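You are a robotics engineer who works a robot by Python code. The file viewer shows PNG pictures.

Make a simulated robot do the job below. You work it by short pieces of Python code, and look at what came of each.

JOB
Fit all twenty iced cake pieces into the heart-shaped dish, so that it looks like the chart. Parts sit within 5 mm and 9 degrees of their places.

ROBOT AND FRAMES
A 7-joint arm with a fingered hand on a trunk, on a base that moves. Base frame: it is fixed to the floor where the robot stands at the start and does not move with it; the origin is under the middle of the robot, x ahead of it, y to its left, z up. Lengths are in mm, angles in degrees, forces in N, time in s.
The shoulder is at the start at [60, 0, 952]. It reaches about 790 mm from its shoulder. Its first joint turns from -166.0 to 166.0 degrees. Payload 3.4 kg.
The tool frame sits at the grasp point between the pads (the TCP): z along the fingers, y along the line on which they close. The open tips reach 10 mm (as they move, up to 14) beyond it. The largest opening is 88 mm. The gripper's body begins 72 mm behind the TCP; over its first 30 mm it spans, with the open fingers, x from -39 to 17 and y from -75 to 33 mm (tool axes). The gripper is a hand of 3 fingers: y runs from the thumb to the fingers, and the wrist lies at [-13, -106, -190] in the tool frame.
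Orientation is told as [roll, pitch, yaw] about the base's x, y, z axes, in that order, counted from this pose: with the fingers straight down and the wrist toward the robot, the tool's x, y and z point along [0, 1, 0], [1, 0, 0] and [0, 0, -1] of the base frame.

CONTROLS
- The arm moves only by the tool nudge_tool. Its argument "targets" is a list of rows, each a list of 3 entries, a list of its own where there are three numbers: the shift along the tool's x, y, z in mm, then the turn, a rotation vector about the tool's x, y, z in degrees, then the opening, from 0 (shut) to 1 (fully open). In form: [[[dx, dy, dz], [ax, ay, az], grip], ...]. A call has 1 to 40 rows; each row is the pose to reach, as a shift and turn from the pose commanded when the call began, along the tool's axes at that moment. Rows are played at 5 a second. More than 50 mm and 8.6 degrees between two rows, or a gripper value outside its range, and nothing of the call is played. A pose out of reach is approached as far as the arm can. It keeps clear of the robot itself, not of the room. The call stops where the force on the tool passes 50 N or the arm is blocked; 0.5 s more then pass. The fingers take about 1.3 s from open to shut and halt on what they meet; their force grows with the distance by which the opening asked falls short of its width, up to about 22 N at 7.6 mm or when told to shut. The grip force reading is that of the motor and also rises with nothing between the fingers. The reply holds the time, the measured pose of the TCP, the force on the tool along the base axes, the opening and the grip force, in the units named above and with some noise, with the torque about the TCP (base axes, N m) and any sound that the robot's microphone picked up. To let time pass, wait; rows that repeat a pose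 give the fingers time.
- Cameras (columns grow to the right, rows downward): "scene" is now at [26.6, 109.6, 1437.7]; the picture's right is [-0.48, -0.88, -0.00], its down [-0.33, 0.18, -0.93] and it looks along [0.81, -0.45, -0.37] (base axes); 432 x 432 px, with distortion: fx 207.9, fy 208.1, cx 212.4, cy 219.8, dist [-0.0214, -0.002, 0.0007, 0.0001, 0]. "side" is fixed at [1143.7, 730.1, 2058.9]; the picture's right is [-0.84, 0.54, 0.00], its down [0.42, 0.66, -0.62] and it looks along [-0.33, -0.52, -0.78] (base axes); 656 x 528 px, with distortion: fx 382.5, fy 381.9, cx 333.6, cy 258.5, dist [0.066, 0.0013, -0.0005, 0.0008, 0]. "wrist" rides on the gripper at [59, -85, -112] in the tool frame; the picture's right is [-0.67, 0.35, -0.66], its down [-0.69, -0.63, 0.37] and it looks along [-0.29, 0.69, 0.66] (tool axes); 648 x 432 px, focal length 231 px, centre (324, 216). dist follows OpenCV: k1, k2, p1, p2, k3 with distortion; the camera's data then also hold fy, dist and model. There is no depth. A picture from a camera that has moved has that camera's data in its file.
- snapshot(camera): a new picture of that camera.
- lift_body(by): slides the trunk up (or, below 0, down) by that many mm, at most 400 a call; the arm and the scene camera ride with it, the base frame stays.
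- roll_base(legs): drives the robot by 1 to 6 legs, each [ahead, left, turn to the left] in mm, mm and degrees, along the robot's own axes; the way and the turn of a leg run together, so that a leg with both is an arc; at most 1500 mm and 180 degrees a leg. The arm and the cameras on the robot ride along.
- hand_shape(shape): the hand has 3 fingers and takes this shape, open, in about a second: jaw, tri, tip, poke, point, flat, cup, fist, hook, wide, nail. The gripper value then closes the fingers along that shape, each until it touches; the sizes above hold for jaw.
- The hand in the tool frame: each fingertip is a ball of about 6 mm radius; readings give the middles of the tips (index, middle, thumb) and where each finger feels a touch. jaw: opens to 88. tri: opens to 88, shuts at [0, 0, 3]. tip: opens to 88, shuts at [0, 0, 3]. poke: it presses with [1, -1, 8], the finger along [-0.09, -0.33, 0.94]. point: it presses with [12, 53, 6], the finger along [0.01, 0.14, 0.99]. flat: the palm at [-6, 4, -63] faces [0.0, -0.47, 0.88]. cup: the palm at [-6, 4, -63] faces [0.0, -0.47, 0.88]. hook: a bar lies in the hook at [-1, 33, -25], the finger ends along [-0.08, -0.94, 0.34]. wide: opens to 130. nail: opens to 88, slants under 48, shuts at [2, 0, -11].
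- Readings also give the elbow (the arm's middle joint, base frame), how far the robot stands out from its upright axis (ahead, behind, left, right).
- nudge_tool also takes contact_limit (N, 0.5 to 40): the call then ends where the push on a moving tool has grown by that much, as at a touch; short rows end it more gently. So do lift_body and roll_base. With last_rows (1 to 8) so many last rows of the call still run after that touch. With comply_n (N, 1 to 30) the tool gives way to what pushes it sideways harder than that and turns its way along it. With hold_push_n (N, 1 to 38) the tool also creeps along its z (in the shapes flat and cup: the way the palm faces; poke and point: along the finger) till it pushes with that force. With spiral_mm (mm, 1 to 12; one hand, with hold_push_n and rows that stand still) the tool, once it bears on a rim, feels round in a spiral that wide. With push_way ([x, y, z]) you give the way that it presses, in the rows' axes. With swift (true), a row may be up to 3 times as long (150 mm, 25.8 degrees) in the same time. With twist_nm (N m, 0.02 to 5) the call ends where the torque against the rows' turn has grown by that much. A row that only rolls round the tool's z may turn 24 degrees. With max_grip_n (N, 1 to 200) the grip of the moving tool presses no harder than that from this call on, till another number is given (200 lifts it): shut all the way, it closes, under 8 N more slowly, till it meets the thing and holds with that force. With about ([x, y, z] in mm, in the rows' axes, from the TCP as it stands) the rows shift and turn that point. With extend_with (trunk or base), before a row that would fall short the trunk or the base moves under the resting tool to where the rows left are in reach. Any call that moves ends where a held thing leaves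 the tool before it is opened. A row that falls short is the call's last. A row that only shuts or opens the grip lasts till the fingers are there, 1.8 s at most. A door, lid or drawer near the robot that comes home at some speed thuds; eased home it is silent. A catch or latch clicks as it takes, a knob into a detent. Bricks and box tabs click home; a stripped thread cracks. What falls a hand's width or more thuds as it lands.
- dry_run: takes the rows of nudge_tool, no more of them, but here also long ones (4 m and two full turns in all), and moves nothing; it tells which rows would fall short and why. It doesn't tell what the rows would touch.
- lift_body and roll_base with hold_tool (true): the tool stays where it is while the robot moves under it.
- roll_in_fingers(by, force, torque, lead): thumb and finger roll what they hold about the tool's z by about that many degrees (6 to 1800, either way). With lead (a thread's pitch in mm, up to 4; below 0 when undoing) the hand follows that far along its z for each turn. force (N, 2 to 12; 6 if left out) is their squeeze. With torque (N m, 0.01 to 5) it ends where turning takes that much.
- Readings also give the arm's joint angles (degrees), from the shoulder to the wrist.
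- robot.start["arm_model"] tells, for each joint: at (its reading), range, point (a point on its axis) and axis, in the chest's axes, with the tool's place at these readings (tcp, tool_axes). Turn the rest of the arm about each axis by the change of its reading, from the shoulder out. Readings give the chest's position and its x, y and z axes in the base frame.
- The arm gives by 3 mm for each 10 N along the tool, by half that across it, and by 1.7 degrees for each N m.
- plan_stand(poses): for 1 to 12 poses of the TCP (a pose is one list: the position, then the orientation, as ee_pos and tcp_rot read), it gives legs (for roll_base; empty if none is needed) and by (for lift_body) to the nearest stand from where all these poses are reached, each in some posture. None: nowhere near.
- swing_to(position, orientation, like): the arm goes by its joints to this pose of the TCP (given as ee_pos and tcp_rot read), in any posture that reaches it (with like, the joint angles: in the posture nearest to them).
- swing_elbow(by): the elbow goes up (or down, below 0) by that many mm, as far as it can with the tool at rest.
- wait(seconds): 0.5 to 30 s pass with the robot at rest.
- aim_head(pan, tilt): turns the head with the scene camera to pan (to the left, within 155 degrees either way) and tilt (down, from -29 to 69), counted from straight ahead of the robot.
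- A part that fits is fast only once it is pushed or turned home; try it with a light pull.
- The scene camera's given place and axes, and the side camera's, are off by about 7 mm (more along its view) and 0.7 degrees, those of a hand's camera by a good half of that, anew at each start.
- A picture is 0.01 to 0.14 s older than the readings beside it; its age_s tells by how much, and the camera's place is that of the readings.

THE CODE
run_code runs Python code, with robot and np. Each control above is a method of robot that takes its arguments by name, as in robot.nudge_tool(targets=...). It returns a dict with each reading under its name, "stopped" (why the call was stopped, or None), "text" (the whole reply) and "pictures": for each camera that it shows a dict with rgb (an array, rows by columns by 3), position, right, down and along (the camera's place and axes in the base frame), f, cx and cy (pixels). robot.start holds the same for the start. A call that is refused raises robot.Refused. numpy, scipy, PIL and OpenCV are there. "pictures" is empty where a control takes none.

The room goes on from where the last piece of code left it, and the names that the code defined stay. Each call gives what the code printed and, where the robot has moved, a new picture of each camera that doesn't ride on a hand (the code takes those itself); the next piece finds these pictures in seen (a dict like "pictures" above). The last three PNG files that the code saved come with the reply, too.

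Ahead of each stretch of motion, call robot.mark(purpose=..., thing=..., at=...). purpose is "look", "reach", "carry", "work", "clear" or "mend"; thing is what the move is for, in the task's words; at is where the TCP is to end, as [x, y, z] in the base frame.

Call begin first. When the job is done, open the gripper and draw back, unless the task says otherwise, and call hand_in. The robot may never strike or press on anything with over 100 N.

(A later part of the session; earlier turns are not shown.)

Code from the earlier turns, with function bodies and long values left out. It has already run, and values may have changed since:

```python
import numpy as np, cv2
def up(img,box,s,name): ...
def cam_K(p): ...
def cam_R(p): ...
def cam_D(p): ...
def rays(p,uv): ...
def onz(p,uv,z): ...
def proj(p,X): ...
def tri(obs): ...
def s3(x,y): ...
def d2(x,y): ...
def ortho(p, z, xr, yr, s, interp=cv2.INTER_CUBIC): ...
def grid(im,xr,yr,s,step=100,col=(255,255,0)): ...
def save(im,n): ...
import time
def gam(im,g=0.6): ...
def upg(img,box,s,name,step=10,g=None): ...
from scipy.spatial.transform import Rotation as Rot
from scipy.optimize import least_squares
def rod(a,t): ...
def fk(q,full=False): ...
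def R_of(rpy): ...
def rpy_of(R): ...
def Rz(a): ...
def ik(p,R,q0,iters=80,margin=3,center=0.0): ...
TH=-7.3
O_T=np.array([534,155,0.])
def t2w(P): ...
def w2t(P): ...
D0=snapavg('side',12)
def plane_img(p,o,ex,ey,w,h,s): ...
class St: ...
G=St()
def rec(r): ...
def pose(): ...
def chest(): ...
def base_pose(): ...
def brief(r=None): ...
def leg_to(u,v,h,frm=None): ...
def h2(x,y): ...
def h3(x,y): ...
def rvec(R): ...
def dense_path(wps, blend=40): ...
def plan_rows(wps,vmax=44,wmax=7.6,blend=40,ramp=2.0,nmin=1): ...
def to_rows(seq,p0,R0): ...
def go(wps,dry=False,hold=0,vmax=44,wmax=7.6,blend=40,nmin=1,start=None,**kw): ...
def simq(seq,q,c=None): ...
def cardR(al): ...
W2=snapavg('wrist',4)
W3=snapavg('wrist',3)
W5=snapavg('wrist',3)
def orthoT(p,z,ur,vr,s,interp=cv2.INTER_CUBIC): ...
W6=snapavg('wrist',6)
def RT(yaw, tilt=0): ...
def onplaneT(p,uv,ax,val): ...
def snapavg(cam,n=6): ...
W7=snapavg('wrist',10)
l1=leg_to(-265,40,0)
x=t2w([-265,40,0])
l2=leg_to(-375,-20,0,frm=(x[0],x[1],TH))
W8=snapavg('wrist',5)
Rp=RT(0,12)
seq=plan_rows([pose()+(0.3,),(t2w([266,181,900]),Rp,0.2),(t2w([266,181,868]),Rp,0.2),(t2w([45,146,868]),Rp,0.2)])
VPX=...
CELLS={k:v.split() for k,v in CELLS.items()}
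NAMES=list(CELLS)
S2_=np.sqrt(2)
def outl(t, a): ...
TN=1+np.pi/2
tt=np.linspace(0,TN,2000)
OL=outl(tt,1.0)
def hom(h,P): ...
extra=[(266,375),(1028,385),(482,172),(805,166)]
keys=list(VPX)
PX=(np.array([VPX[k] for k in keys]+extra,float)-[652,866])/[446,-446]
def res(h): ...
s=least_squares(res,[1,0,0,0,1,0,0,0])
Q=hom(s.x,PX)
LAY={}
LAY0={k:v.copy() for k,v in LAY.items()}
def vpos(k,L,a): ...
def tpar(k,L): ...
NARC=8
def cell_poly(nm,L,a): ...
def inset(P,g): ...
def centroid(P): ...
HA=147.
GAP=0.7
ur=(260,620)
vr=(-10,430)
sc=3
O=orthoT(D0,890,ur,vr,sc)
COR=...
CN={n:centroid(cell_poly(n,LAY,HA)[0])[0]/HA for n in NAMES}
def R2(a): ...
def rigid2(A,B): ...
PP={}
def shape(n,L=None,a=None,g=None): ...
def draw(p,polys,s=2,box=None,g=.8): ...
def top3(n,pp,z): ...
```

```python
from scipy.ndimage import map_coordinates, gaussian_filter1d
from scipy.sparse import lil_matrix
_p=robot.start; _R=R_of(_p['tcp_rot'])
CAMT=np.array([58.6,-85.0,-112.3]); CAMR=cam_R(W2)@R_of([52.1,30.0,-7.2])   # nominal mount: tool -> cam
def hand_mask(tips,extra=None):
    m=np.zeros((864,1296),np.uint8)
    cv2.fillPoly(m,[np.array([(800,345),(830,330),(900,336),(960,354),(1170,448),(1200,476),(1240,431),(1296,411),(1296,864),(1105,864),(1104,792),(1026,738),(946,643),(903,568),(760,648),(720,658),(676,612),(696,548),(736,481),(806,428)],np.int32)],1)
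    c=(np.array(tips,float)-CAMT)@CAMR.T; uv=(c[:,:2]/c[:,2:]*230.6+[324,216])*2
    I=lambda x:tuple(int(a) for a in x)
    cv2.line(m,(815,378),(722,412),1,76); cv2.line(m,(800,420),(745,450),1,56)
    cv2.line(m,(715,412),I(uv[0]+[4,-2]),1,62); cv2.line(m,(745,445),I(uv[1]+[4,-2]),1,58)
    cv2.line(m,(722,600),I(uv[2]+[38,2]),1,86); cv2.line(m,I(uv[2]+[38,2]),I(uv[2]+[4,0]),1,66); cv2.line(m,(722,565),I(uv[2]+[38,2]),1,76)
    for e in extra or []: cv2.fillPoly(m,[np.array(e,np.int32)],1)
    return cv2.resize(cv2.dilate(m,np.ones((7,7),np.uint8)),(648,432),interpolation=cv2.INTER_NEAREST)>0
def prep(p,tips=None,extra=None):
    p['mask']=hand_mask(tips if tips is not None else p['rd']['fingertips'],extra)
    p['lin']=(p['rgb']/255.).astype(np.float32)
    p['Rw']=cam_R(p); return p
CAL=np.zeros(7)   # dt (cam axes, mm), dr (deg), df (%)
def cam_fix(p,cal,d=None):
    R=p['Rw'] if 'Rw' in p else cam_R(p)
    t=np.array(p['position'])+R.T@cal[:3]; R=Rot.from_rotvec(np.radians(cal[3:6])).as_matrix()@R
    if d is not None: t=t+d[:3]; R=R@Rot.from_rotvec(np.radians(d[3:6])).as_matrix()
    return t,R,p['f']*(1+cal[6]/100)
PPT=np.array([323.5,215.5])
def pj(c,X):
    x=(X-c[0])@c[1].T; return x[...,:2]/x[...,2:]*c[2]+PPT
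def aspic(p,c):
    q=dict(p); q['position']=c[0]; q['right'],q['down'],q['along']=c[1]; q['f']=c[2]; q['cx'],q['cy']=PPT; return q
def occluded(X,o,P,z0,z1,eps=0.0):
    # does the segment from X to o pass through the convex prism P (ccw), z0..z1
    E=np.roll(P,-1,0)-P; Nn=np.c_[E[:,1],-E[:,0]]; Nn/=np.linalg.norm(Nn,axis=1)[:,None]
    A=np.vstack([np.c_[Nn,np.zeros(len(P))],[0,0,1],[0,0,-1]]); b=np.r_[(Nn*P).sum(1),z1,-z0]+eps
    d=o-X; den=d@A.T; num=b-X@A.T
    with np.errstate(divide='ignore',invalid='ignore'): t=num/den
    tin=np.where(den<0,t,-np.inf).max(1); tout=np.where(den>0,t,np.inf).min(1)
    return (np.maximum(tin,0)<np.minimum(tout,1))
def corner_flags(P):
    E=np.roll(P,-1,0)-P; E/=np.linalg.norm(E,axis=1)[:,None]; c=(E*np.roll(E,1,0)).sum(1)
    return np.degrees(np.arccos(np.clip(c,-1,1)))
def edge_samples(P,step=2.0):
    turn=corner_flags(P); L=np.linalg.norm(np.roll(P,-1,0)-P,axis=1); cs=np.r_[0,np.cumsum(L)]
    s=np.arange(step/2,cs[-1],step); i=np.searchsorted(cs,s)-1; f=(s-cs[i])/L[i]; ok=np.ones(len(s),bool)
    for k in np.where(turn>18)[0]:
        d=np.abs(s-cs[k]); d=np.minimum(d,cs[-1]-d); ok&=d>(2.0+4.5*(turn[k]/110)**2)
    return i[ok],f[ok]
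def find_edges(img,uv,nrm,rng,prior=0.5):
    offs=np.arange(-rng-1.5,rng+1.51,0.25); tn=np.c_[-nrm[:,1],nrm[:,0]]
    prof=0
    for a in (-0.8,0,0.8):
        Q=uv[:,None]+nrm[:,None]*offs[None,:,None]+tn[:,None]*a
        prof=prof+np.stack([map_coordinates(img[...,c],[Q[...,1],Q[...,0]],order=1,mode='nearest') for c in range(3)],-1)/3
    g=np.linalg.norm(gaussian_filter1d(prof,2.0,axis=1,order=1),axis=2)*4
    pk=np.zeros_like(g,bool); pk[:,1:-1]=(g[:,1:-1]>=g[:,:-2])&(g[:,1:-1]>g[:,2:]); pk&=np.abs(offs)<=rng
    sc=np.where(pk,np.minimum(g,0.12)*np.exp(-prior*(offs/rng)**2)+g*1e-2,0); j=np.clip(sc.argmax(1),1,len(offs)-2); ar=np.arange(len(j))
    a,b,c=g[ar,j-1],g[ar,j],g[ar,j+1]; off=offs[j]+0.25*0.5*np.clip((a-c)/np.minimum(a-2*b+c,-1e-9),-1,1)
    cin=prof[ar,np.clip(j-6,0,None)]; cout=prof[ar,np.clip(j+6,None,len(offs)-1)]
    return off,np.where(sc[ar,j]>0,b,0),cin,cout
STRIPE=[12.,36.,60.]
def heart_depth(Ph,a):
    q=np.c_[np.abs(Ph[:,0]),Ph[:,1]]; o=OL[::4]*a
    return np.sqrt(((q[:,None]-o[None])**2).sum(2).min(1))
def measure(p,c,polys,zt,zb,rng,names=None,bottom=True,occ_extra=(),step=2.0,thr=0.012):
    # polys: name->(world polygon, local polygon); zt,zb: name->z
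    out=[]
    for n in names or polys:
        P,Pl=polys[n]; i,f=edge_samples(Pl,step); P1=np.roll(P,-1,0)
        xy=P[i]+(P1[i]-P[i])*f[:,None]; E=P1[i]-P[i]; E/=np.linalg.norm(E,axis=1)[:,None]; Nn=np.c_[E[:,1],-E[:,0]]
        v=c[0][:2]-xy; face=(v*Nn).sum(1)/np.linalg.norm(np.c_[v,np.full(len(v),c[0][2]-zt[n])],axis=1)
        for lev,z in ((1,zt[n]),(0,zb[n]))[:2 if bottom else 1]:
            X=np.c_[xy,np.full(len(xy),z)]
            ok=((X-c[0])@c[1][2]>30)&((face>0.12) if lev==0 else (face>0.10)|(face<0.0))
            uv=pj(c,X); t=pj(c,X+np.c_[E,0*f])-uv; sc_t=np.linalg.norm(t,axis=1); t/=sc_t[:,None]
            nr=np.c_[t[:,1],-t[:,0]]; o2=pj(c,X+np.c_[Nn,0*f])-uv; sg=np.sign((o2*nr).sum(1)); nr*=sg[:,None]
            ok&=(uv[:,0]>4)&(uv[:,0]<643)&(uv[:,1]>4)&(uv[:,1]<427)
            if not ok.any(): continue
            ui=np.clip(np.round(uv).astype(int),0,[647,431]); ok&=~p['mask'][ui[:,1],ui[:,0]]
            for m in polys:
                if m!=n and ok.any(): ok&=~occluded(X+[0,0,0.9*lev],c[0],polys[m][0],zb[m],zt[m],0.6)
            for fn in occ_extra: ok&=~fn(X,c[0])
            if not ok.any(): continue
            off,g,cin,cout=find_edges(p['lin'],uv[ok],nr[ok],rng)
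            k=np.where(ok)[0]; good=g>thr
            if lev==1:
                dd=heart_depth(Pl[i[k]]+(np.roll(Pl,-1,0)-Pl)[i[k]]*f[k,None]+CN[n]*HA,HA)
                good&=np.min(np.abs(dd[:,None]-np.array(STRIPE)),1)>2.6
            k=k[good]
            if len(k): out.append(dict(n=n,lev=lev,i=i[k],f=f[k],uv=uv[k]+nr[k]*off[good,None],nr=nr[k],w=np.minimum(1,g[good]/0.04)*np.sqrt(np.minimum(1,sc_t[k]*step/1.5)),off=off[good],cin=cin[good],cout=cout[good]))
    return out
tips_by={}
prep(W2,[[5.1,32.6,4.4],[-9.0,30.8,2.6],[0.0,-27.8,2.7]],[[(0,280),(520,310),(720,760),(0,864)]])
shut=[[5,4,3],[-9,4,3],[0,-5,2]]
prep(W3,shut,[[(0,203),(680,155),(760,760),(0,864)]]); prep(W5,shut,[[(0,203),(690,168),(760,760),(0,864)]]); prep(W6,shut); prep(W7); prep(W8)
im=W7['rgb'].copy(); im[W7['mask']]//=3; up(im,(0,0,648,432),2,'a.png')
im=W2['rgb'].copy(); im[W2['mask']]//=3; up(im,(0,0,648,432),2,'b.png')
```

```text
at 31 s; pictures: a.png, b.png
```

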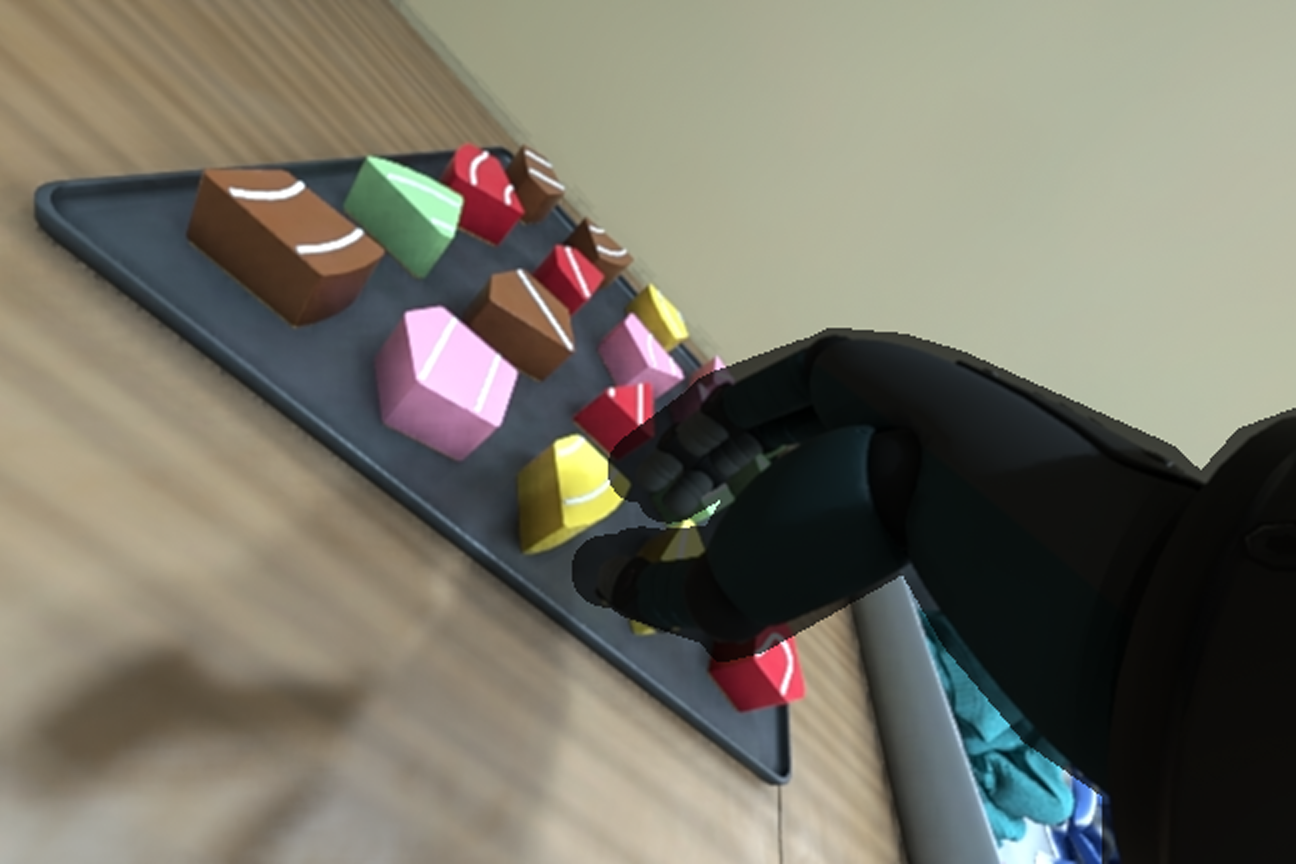

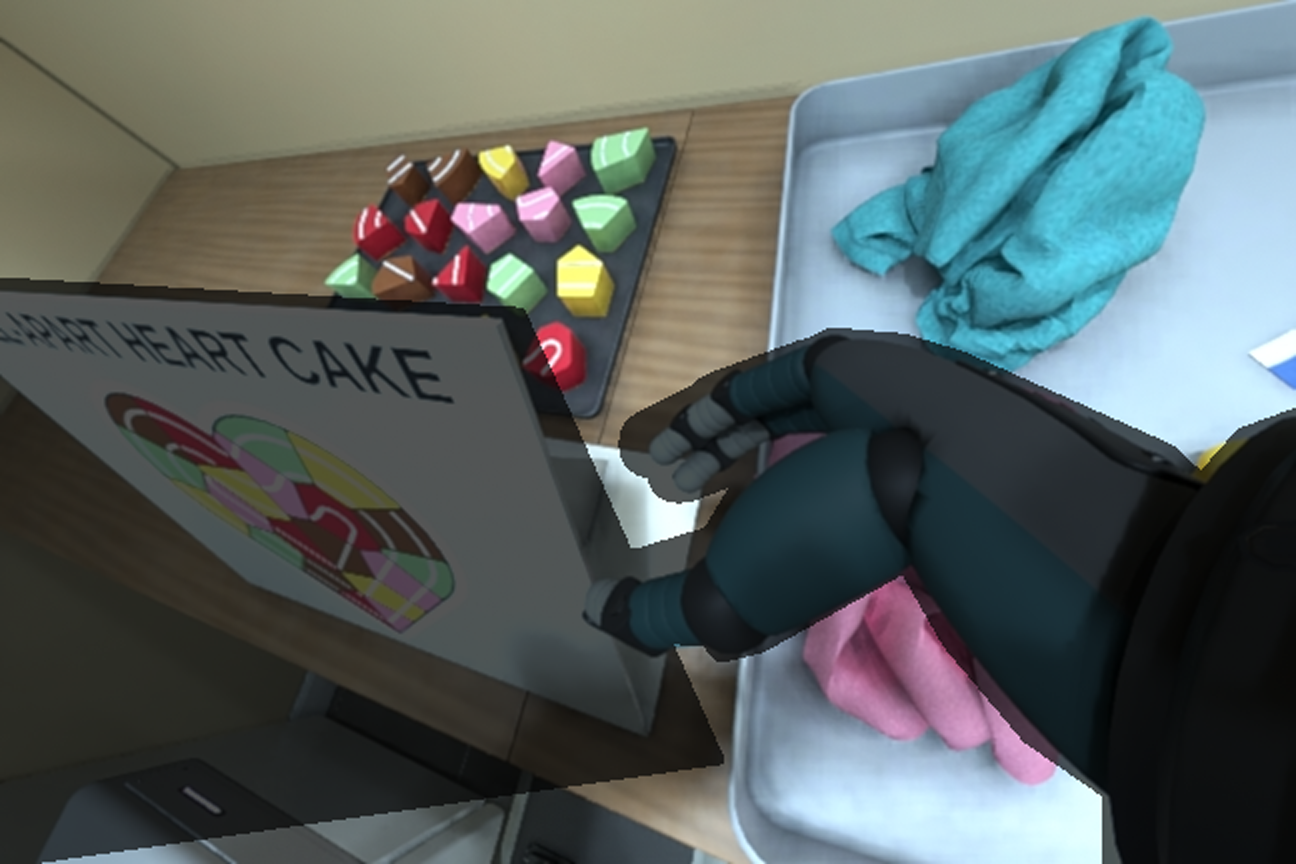

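```python
LK=list(LAY)
class BA:
    # views: list of dict(p=pic, sc=scene key); scenes: key -> dict(pp={name:[x,y,th]}, zt=)
    def __init__(s,views,scenes):
        s.views=views; s.scenes=scenes
        for v in views: v.setdefault('d',np.zeros(6)); v.setdefault('sd',(0.8,0.15))
    def pack(s):
        x=[CAL,[HA,GAP,PH,EB]]+[LAY[k] for k in LK]; s.idx={}; n=sum(len(a) for a in x)
        for k,sc in s.scenes.items():
            s.idx[k]=n; x.append([sc['zt']]); n+=1
            for nm in sc['pp']: s.idx[k,nm]=n; x.append(sc['pp'][nm]); n+=3
        for j,v in enumerate(s.views): s.idx[j]=n; x.append(v['d']); n+=6
        return np.concatenate(x).astype(float)
    def lay(s,x):
        L={};n=11
        for k in LK: L[k]=x[n:n+len(LAY0[k])]; n+=len(LAY0[k])
        s.nl=n; return L
    def unpack(s,x):
        global CAL,HA,GAP,PH,EB
        CAL=x[:7].copy(); HA,GAP,PH,EB=x[7:11]; LAY.update({k:v.copy() for k,v in s.lay(x).items()})
        for k,sc in s.scenes.items():
            sc['zt']=x[s.idx[k]]
            for nm in sc['pp']: sc['pp'][nm]=x[s.idx[k,nm]:s.idx[k,nm]+3].copy()
        for j,v in enumerate(s.views): v['d']=x[s.idx[j]:s.idx[j]+6].copy()
    def meas(s,rng):
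        SH={n:shape(n) for n in NAMES}
        for v in s.views:
            sc=s.scenes[v['sc']]; names=[n for n in sc['pp'] if n not in v.get('gone',())]
            polys={n:(SH[n]@R2(sc['pp'][n][2]).T+sc['pp'][n][:2],SH[n]) for n in names}
            c=cam_fix(v['p'],CAL,v['d'])
            v['m']=measure(v['p'],c,polys,{n:sc['zt'] for n in names},{n:sc['zt']-PH for n in names},rng,bottom=sc.get('bottom',True))
            m=v['m']; cat=lambda k:np.concatenate([a[k] for a in m])
            off=np.r_[0,np.cumsum([len(SH[n]) for n in NAMES])]
            v['A']=dict(i0=np.concatenate([off[NAMES.index(a['n'])]+a['i'] for a in m]),i1=np.concatenate([off[NAMES.index(a['n'])]+(a['i']+1)%len(SH[a['n']]) for a in m]),
              f=cat('f'),uv=cat('uv'),nr=cat('nr'),w=cat('w'),lev=np.concatenate([np.full(len(a['f']),a['lev']) for a in m]),
              pi=np.concatenate([np.full(len(a['f']),s.idx[v['sc'],a['n']]) for a in m]),
              br=np.sign((cat('cin')-cat('cout')).sum(1)))
    def shapes(s,x):
        L=s.lay(x); return np.vstack([shape(n,L,x[7],x[8]) for n in NAMES])
    def rview(s,j,x,V):
        v=s.views[j];A=v['A']; l=V[A['i0']]+(V[A['i1']]-V[A['i0']])*A['f'][:,None]
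        th=np.radians(x[A['pi']+2]); co,si=np.cos(th),np.sin(th)
        X=np.c_[x[A['pi']]+co*l[:,0]-si*l[:,1],x[A['pi']+1]+si*l[:,0]+co*l[:,1],x[s.idx[v['sc']]]-x[9]*(1-A['lev'])]
        return ((pj(cam_fix(v['p'],x[:7],x[s.idx[j]:s.idx[j]+6]),X)-A['uv'])*A['nr']).sum(1)+x[10]*A['br']
    def step(s,sig=0.3,free_lay=True,free_cal=True,it=3,wdata=0.5):
        x=s.pack(); N=len(x); s.lay(x); x0=x.copy(); sd=np.full(N,1e3)
        x0[:7]=0; sd[:7]=[3,3,4,.4,.4,.4,s.fsd]; x0[7:11]=[143,1,32,0]; sd[7:11]=[5,1,3,.2]
        x0[11:s.nl]=np.concatenate([LAY0[k] for k in LK]); sd[11:s.nl]=1.0/146
        if not free_lay: x0[11:s.nl]=x[11:s.nl]; sd[11:s.nl]=1e-6
        if not free_cal: x0[:7]=x[:7]; sd[:7]=1e-4
        for k,sc in s.scenes.items():
            if 'zprior' in sc: x0[s.idx[k]],sd[s.idx[k]]=sc['zprior']
            for nm in sc['pp']: sd[s.idx[k,nm]:s.idx[k,nm]+3]=[10,10,10]
        for j,v in enumerate(s.views): x0[s.idx[j]:s.idx[j]+6]=0; sd[s.idx[j]:s.idx[j]+6]=np.repeat(v['sd'],3) if len(v['sd'])==2 else v['sd']
        for _ in range(it):
            V=s.shapes(x); H=np.diag(1/sd**2); b=-(x-x0)/sd**2; eps=np.full(N,1e-3); eps[11:s.nl]=1e-5
            Vs={}
            for k in [7,8]+(list(range(11,s.nl)) if free_lay else []):
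                y=x.copy(); y[k]+=eps[k]; Vs[k]=s.shapes(y)
            rr=[]
            for j,v in enumerate(s.views):
                r=s.rview(j,x,V); A=v['A']; w=wdata*(A['w']/sig)**2/(1+(r/(2*sig))**2)**2; rr.append(r)
                J=np.zeros((len(r),N))
                for k in list(range(11))+[k for k in Vs if k>10]+[s.idx[v['sc']]]+list(range(s.idx[j],s.idx[j]+6)):
                    y=x.copy(); y[k]+=eps[k]; J[:,k]=(s.rview(j,y,Vs.get(k,V))-r)/eps[k]
                for o in range(3):
                    y=x.copy(); y[np.unique(A['pi'])+o]+=1e-3; J[np.arange(len(r)),A['pi']+o]=(s.rview(j,y,V)-r)/1e-3
                u=np.where(np.abs(J).sum(0)>0)[0]; J=J[:,u]
                H[np.ix_(u,u)]+=J.T@(J*w[:,None]); b[u]-=J.T@(w*r)
            D=1/np.sqrt(np.diag(H)); x=x+D*np.linalg.solve(H*D*D[:,None],b*D)
        s.cov=np.linalg.inv(H*D*D[:,None])*D*D[:,None]; s.unpack(x); s.rr=rr
        return [round(float(np.median(np.abs(r))),2) for r in rr]
HA=143.;GAP=1.0;PH=32.;EB=0.
SC={'tray0':dict(pp={n:PP[n]+np.r_[t2w([-2.5,6,0])[:2]-O_T[:2],0] for n in NAMES},zt=892.)}
VW=[dict(p=w,sc='tray0') for w in (W2,W3,W5,W6,W7,W8)]
ba=BA(VW,SC); ba.fsd=0.01; ba.pack()
t0=time.time()
for rng,sig,fl in ((5,2,0),(4,1.5,0),(3,1,0),(2.5,.7,0),(2,.5,1),(1.5,.35,1),(1.5,.3,1)):
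    ba.meas(rng); print(ba.step(sig,bool(fl)),CAL,np.round([HA,GAP,PH,EB,SC['tray0']['zt']],2),round(time.time()-t0))
for v in VW: print(v['d'],len(v['A']['f']))
def show_view(v,s=2,box=None):
    sc=ba.scenes[v['sc']]; q=aspic(v['p'],cam_fix(v['p'],CAL,v['d']))
    return draw(q,[(top3(n,sc['pp'][n],sc['zt']),(0,255,255)) for n in sc['pp'] if n not in v.get('gone',())],s,box)
save(show_view(VW[4],3,(70,50,430,380)),'a.png'); save(show_view(VW[3],5,(440,0,648,240)),'b.png'); save(show_view(VW[0],6,(150,50,360,230)),'c.png')
```

```text
[0.39, 0.34, 0.35, 0.54, 0.43, 0.36] [-2.03  2.36  2.38 -0.11  0.11 -0.32 -0.  ] [140.31   0.42  31.51  -0.04 889.12] 2
[0.28, 0.3, 0.31, 0.42, 0.35, 0.27] [-2.17  2.82  2.55 -0.17  0.18 -0.35 -0.  ] [138.67   0.3   31.37   0.11 888.91] 4
[0.26, 0.28, 0.29, 0.37, 0.3, 0.23] [-2.31  2.83  2.65 -0.2   0.16 -0.34 -0.  ] [137.4    0.16  31.33   0.17 888.85] 6
[0.23, 0.25, 0.27, 0.33, 0.26, 0.21] [-2.32  2.61  2.77 -0.19  0.16 -0.33 -0.  ] [135.21  -0.07  31.31   0.21 888.79] 7
[0.16, 0.18, 0.15, 0.18, 0.15, 0.16] [-2.49  2.33  2.68 -0.17  0.18 -0.35 -0.  ] [134.57  -0.16  31.25   0.19 888.7 ] 10
[0.13, 0.14, 0.12, 0.17, 0.13, 0.15] [-2.67  2.28  2.6  -0.15  0.17 -0.36 -0.  ] [132.55  -0.47  31.23   0.2  888.55] 13
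[0.12, 0.12, 0.12, 0.16, 0.12, 0.15] [-2.78  2.36  2.58 -0.16  0.16 -0.37 -0.  ] [131.19  -0.69  31.22   0.2  888.45] 17
[ 0.15  0.06 -0.55 -0.04  0.01  0.01] 1061
[ 0.33 -0.1  -0.13  0.04  0.03  0.02] 382
[-0.92 -0.15  1.05 -0.09 -0.03  0.01] 851
[-0.57 -0.14 -0.09 -0.04  0.06  0.  ] 648
[ 0.71  0.66 -1.11  0.   -0.03  0.09] 816
[ 0.28 -0.34  0.82  0.06  0.03  0.  ] 1179
at 31 s; pictures: a.png, b.png, c.png
```

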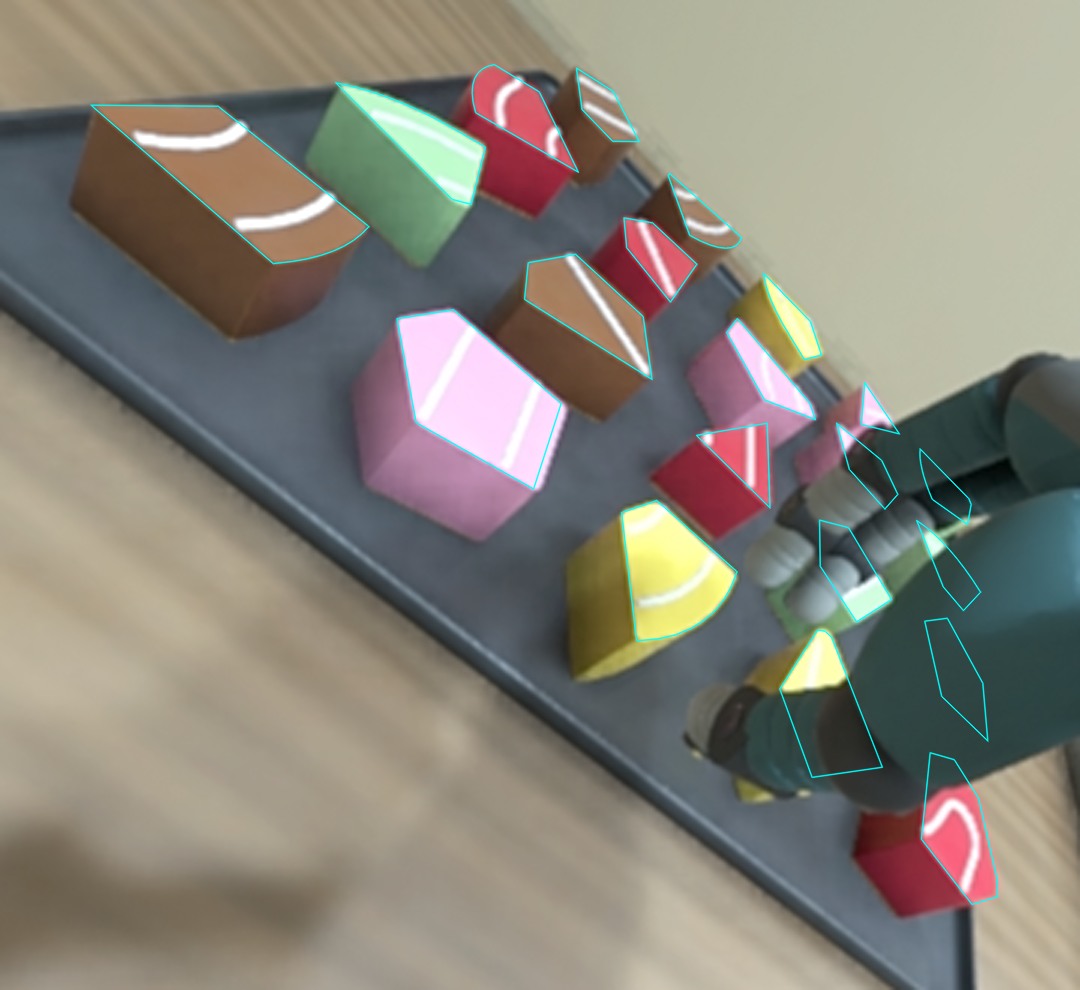

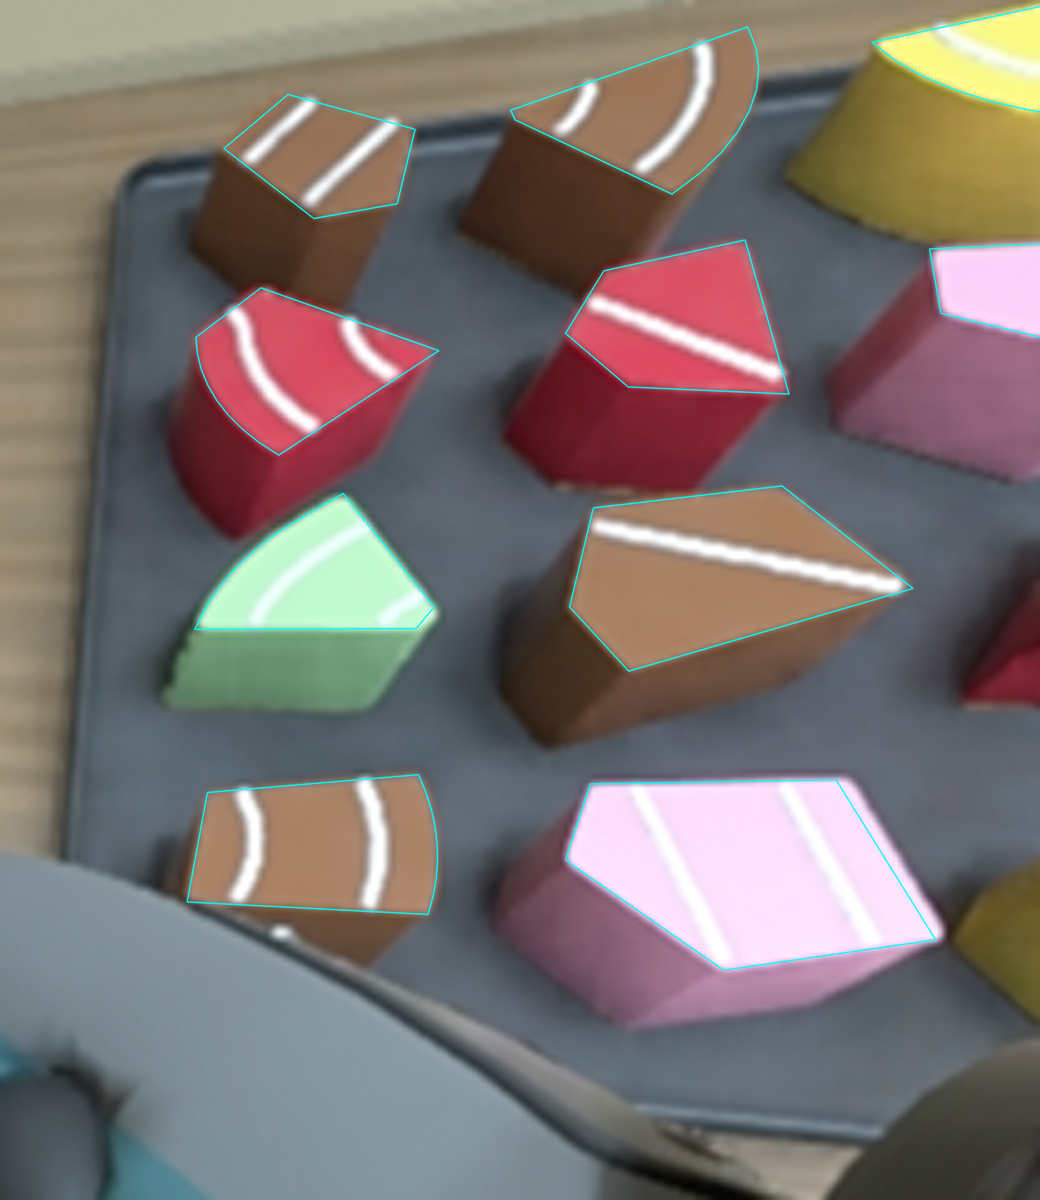

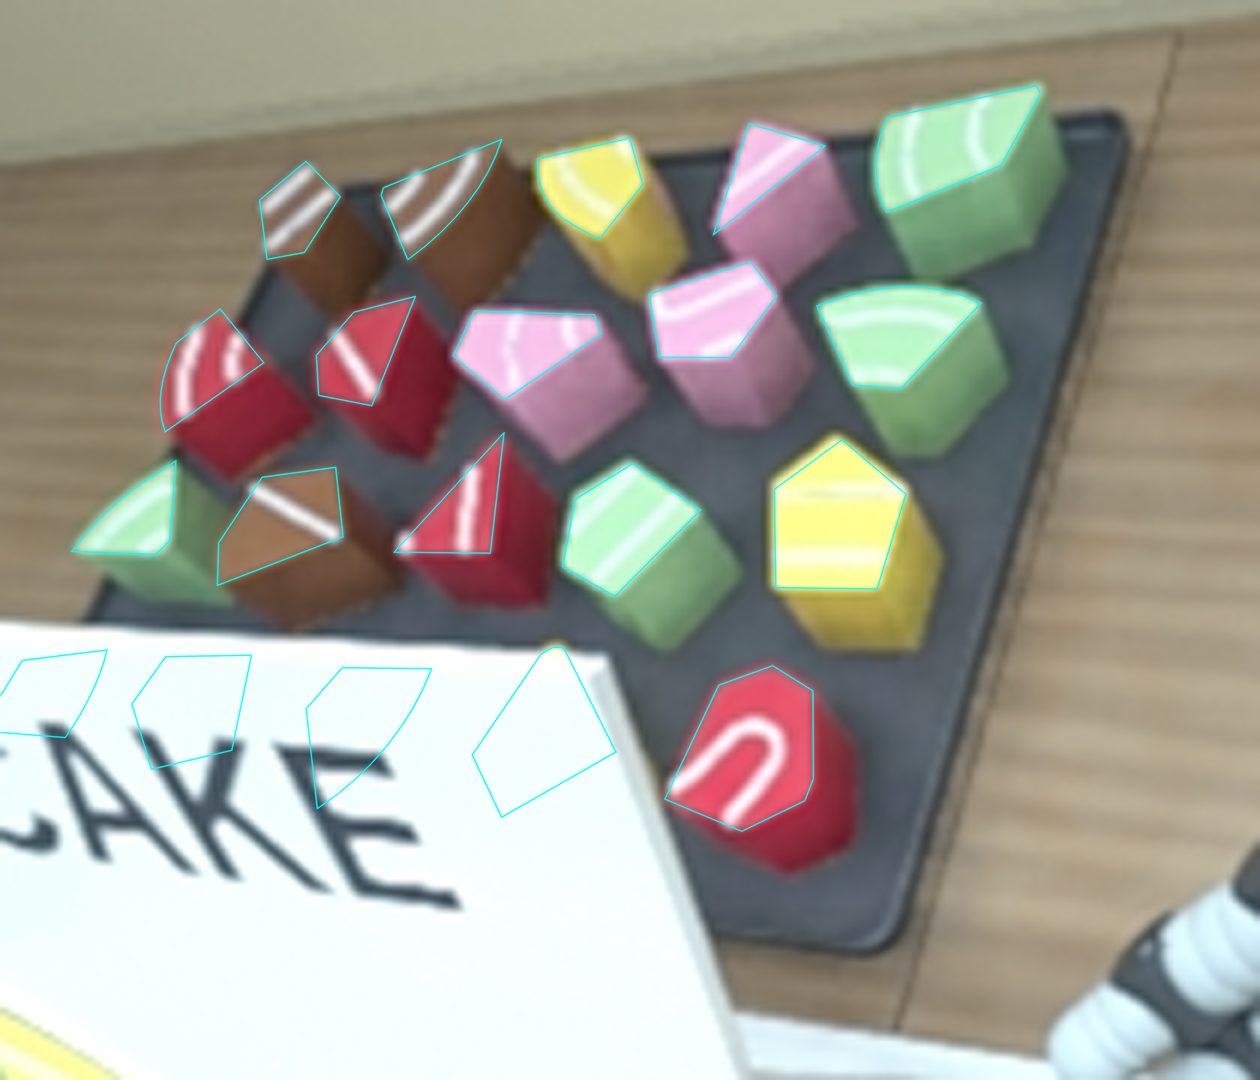

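```python
import inspect
GPR=[1.0,0.03]; HPR=[141,5]
def _step(s,sig=0.3,free_lay=True,free_cal=True,it=3,wdata=0.5):
        x=s.pack(); N=len(x); s.lay(x); x0=x.copy(); sd=np.full(N,1e3)
        x0[:7]=0; sd[:7]=[3,3,4,.4,.4,.4,s.fsd]; x0[7:11]=[HPR[0],GPR[0],32,0]; sd[7:11]=[HPR[1],GPR[1],3,.2]
        x0[11:s.nl]=np.concatenate([LAY0[k] for k in LK]); sd[11:s.nl]=0.8/146
        if not free_lay: x0[11:s.nl]=x[11:s.nl]; sd[11:s.nl]=1e-6
        if not free_cal: x0[:7]=x[:7]; sd[:7]=1e-4
        for k,sc in s.scenes.items():
            if 'zprior' in sc: x0[s.idx[k]],sd[s.idx[k]]=sc['zprior']
            for nm in sc['pp']: sd[s.idx[k,nm]:s.idx[k,nm]+3]=[10,10,10]
        for j,v in enumerate(s.views): x0[s.idx[j]:s.idx[j]+6]=0; sd[s.idx[j]:s.idx[j]+6]=np.repeat(v['sd'],3) if len(v['sd'])==2 else v['sd']
        for _ in range(it):
            V=s.shapes(x); H=np.diag(1/sd**2); b=-(x-x0)/sd**2; eps=np.full(N,1e-3); eps[11:s.nl]=1e-5
            Vs={}
            for k in [7,8]+(list(range(11,s.nl)) if free_lay else []):
                y=x.copy(); y[k]+=eps[k]; Vs[k]=s.shapes(y)
            rr=[]
            for j,v in enumerate(s.views):
                r=s.rview(j,x,V); A=v['A']; w=wdata*(A['w']/sig)**2/(1+(r/(2*sig))**2); rr.append(r)
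                J=np.zeros((len(r),N))
                for k in list(range(11))+[k for k in Vs if k>10]+[s.idx[v['sc']]]+list(range(s.idx[j],s.idx[j]+6)):
                    y=x.copy(); y[k]+=eps[k]; J[:,k]=(s.rview(j,y,Vs.get(k,V))-r)/eps[k]
                for o in range(3):
                    y=x.copy(); y[np.unique(A['pi'])+o]+=1e-3; J[np.arange(len(r)),A['pi']+o]=(s.rview(j,y,V)-r)/1e-3
                u=np.where(np.abs(J).sum(0)>0)[0]; J=J[:,u]
                H[np.ix_(u,u)]+=J.T@(J*w[:,None]); b[u]-=J.T@(w*r)
            D=1/np.sqrt(np.diag(H)); x=x+D*np.linalg.solve(H*D*D[:,None],b*D)
        s.cov=np.linalg.inv(H*D*D[:,None])*D*D[:,None]; s.unpack(x); s.rr=rr
        return [round(float(np.median(np.abs(r))),2) for r in rr]
BA.step=_step
LAY.update({k:v.copy() for k,v in LAY0.items()}); HA=141.;GAP=1.
for rng,sig,fl in ((3,1,0),(3,.7,1),(3,.5,1),(2.5,.35,1),(2,.3,1),(1.5,.3,1)):
    ba.meas(rng); print(ba.step(sig,bool(fl),wdata=.25),CAL,np.round([HA,GAP,PH,EB,SC['tray0']['zt']],2))
print({k:np.round((LAY[k]-LAY0[k])*HA,1).tolist() for k in LK})
for n in NAMES:
    rs=np.concatenate([r[v['A']['pi']==ba.idx['tray0',n]] for v,r in zip(VW,ba.rr)]); print(n,len(rs),round(rs.mean(),2),round(np.sqrt((rs**2).mean()),2),end=' | ')
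save(show_view(VW[4],3,(70,50,430,380)),'a.png'); save(show_view(VW[3],5,(440,0,648,240)),'b.png'); save(show_view(VW[0],6,(150,50,360,230)),'c.png')
```

```text
[0.29, 0.3, 0.29, 0.39, 0.33, 0.27] [-2.74  2.44  2.97 -0.19  0.15 -0.36 -0.  ] [142.8    1.    31.44   0.14 888.7 ]
[0.23, 0.25, 0.21, 0.26, 0.25, 0.22] [-2.69  2.18  2.95 -0.15  0.16 -0.35 -0.  ] [143.42   0.99  31.31   0.09 888.69]
[0.2, 0.22, 0.18, 0.22, 0.21, 0.2] [-2.7   2.16  2.92 -0.15  0.15 -0.35 -0.  ] [143.24   0.99  31.27   0.12 888.71]
[0.17, 0.2, 0.16, 0.2, 0.17, 0.18] [-2.71  2.11  2.77 -0.14  0.15 -0.36 -0.  ] [143.03   0.99  31.24   0.15 888.73]
[0.15, 0.19, 0.14, 0.18, 0.16, 0.18] [-2.77  2.14  2.73 -0.14  0.14 -0.36 -0.  ] [143.     0.98  31.23   0.16 888.67]
[0.15, 0.18, 0.14, 0.18, 0.15, 0.17] [-2.7   2.24  2.71 -0.15  0.13 -0.36 -0.  ] [142.93   0.98  31.23   0.18 888.65]
{'c1': [2.0], 'c2': [2.1], 'c3': [-0.6], 'c4': [3.8], 'd1': [0.6], 'd2': [1.6], 'd3': [2.4], 'L1': [0.7], 'L2': [0.9], 'L3': [1.2], 'L4': [0.1], 'L5': [0.2], 'L6': [2.0], 'i1': [-1.0, 1.0], 'i2': [0.9, 1.8], 'i3': [0.0, 1.9], 'i4': [-0.2, 0.9], 'i5': [-0.1, 1.0], 'i6': [-0.2, 1.7], 'i7': [0.3, 1.7], 'i8': [1.2, 1.3], 'R1': [0.2], 'R2': [0.3], 'R3': [-0.6], 'R4': [2.1], 'R5': [1.1], 'R6': [0.6], 'R7': [1.6], 'j1': [2.2, 1.2], 'j2': [-0.8, 1.5], 'j3': [0.3, 0.4], 'j4': [0.2, 1.8], 'j5': [-0.5, 2.2], 'j6': [0.6, 1.8], 'j7': [-1.6, 1.1], 'j8': [-1.3, 2.1]}
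LB1 445 0.17 0.53 | LR1 294 0.16 0.36 | LG1 316 0.1 0.28 | LY1 145 0.07 0.2 | LP1 194 -0.04 0.21 | LY2 361 -0.1 0.33 | LR2 314 -0.02 0.25 | LG2 190 -0.15 0.29 | LB2 347 0.21 0.66 | LR3 166 -0.35 0.45 | RP1 255 -0.01 0.19 | RG1 241 0.06 0.28 | RY1 164 0.02 0.24 | RB1 183 0.02 0.28 | RG2 197 -0.07 0.26 | RR1 151 0.1 0.21 | RB2 324 -0.03 0.42 | RP2 247 -0.09 0.23 | RY2 245 -0.13 0.24 | RP3 214 -0.24 0.32 |
at 31 s; pictures: a.png, b.png, c.png
```

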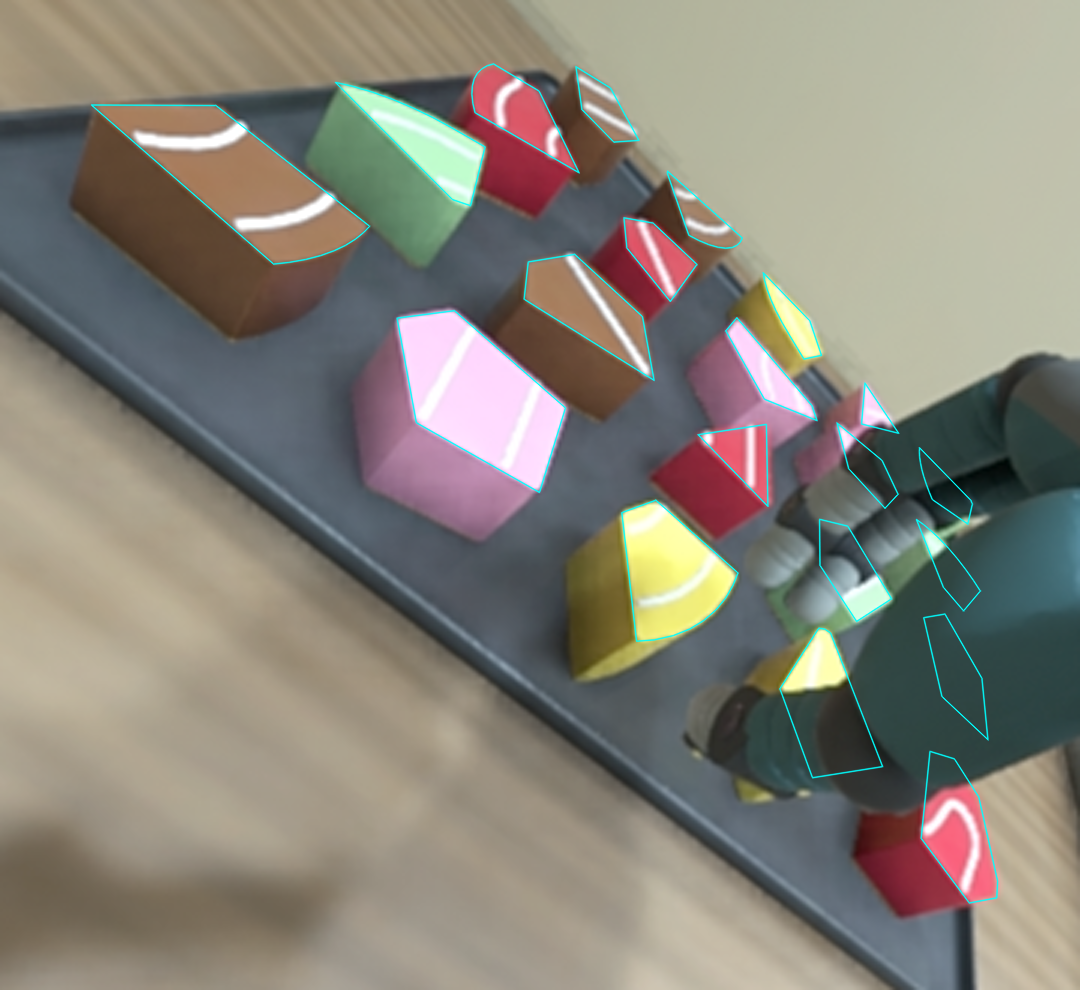

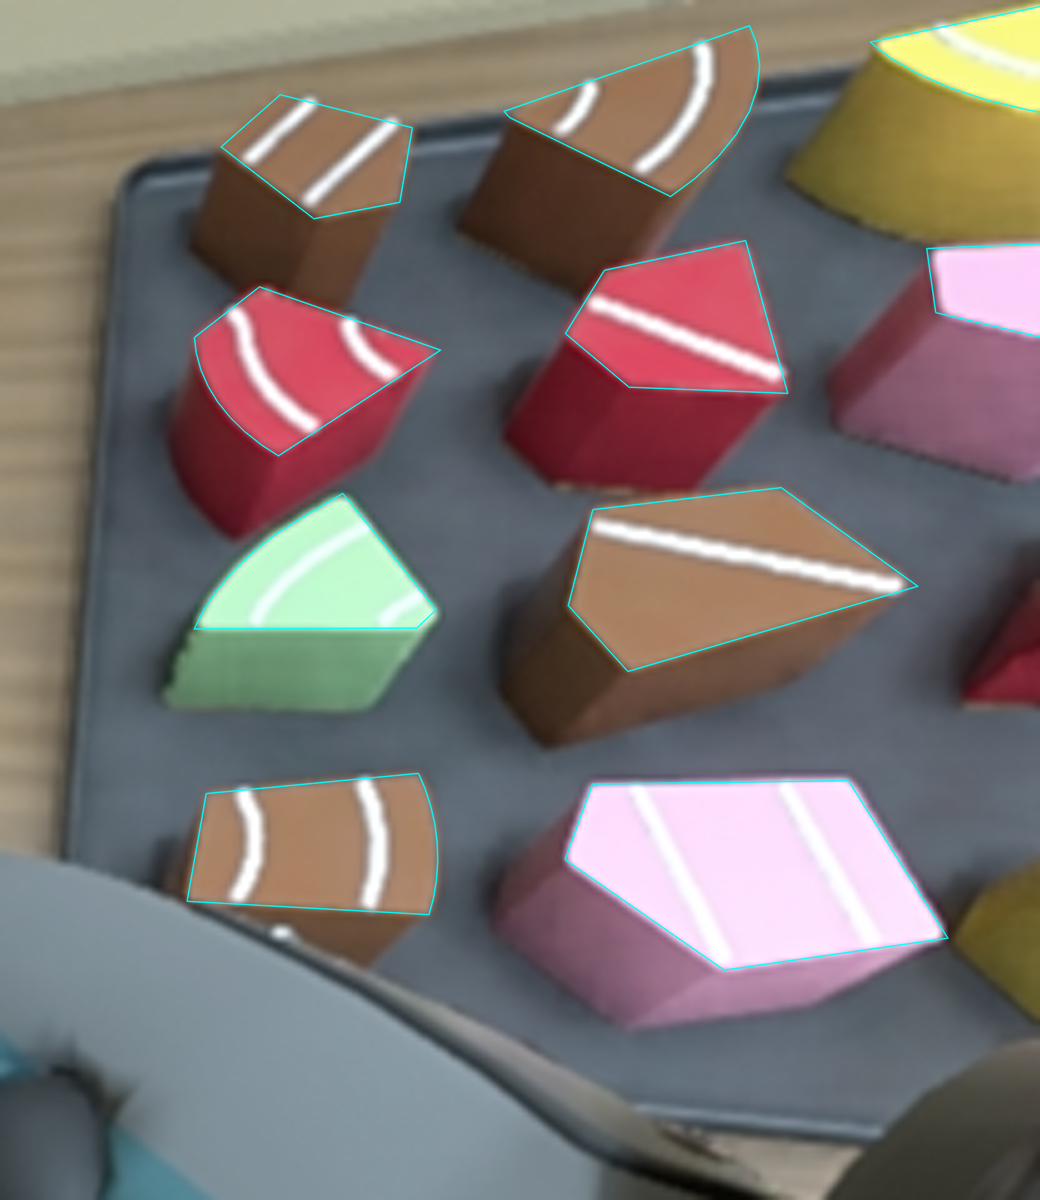

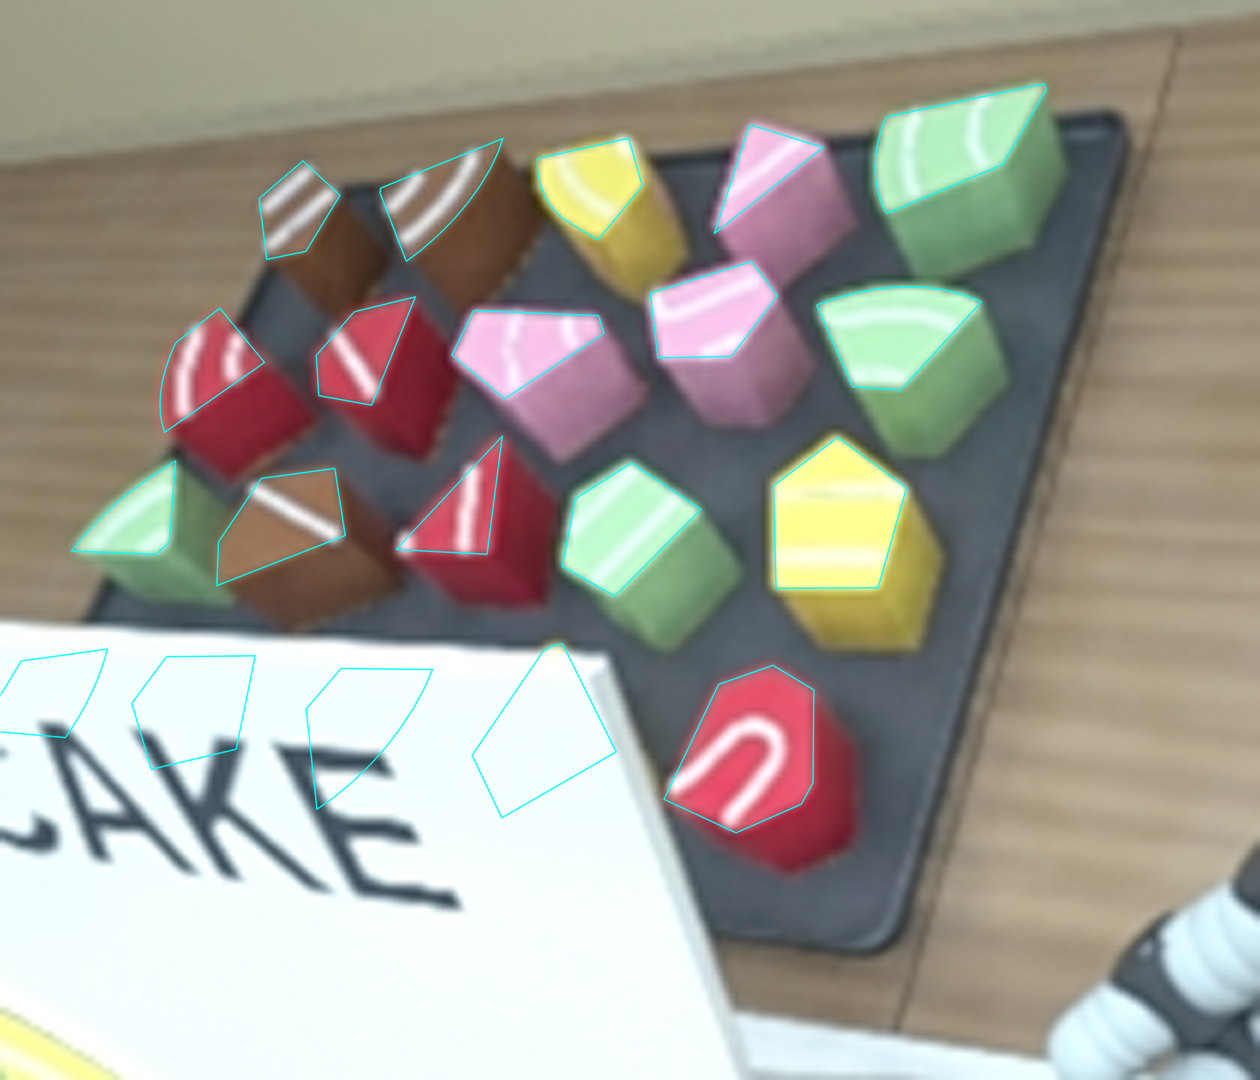

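```python
def vpic(v): return aspic(v['p'],cam_fix(v['p'],CAL,v['d']))
ur=(250,345);vr=(110,260)
ims=[]
for v in (VW[4],VW[5],VW[0]):
    im=gam(orthoT(vpic(v),857.4,ur,vr,4),.6)
    for n in NAMES:
        P=w2t(top3(n,SC['tray0']['pp'][n],0)); cv2.polylines(im,[np.round(np.c_[vr[1]-P[:,1],ur[1]-P[:,0]]*4).astype(np.int32)],True,(0,255,255),1)
    ims.append(grid(im,ur,vr,4,10))
save(np.vstack([np.hstack(ims[:2]),np.hstack([ims[2],ims[2]*0])]),'a.png')
upg(W7['rgb'],(5,75,95,150),12,'b.png',g=.6,step=5)
q=vpic(VW[4]); q6=vpic(VW[3]); q2=vpic(VW[0])
print('near rim outer top edge', [w2t(onz(q,[(100,163.5)],z))[0].round(1) for z in (860,865,870)])
print([w2t(onz(q6,[(590,223.5)],z))[0].round(1) for z in (860,865,870)],[w2t(onz(q2,[(280,207)],z))[0].round(1) for z in (860,865,870)])
```

```text
near rim outer top edge [array([266.8, 354.9, 860. ]), array([263.4, 352.5, 865. ]), array([259.9, 350.1, 870. ])]
[array([265.3, 275.3, 860. ]), array([263.2, 278.3, 865. ]), array([261.1, 281.3, 870. ])] [array([262.7,  48.4, 860. ]), array([261.1,  45.2, 865. ]), array([259.4,  42. , 870. ])]
at 31 s; pictures: a.png, b.png
```

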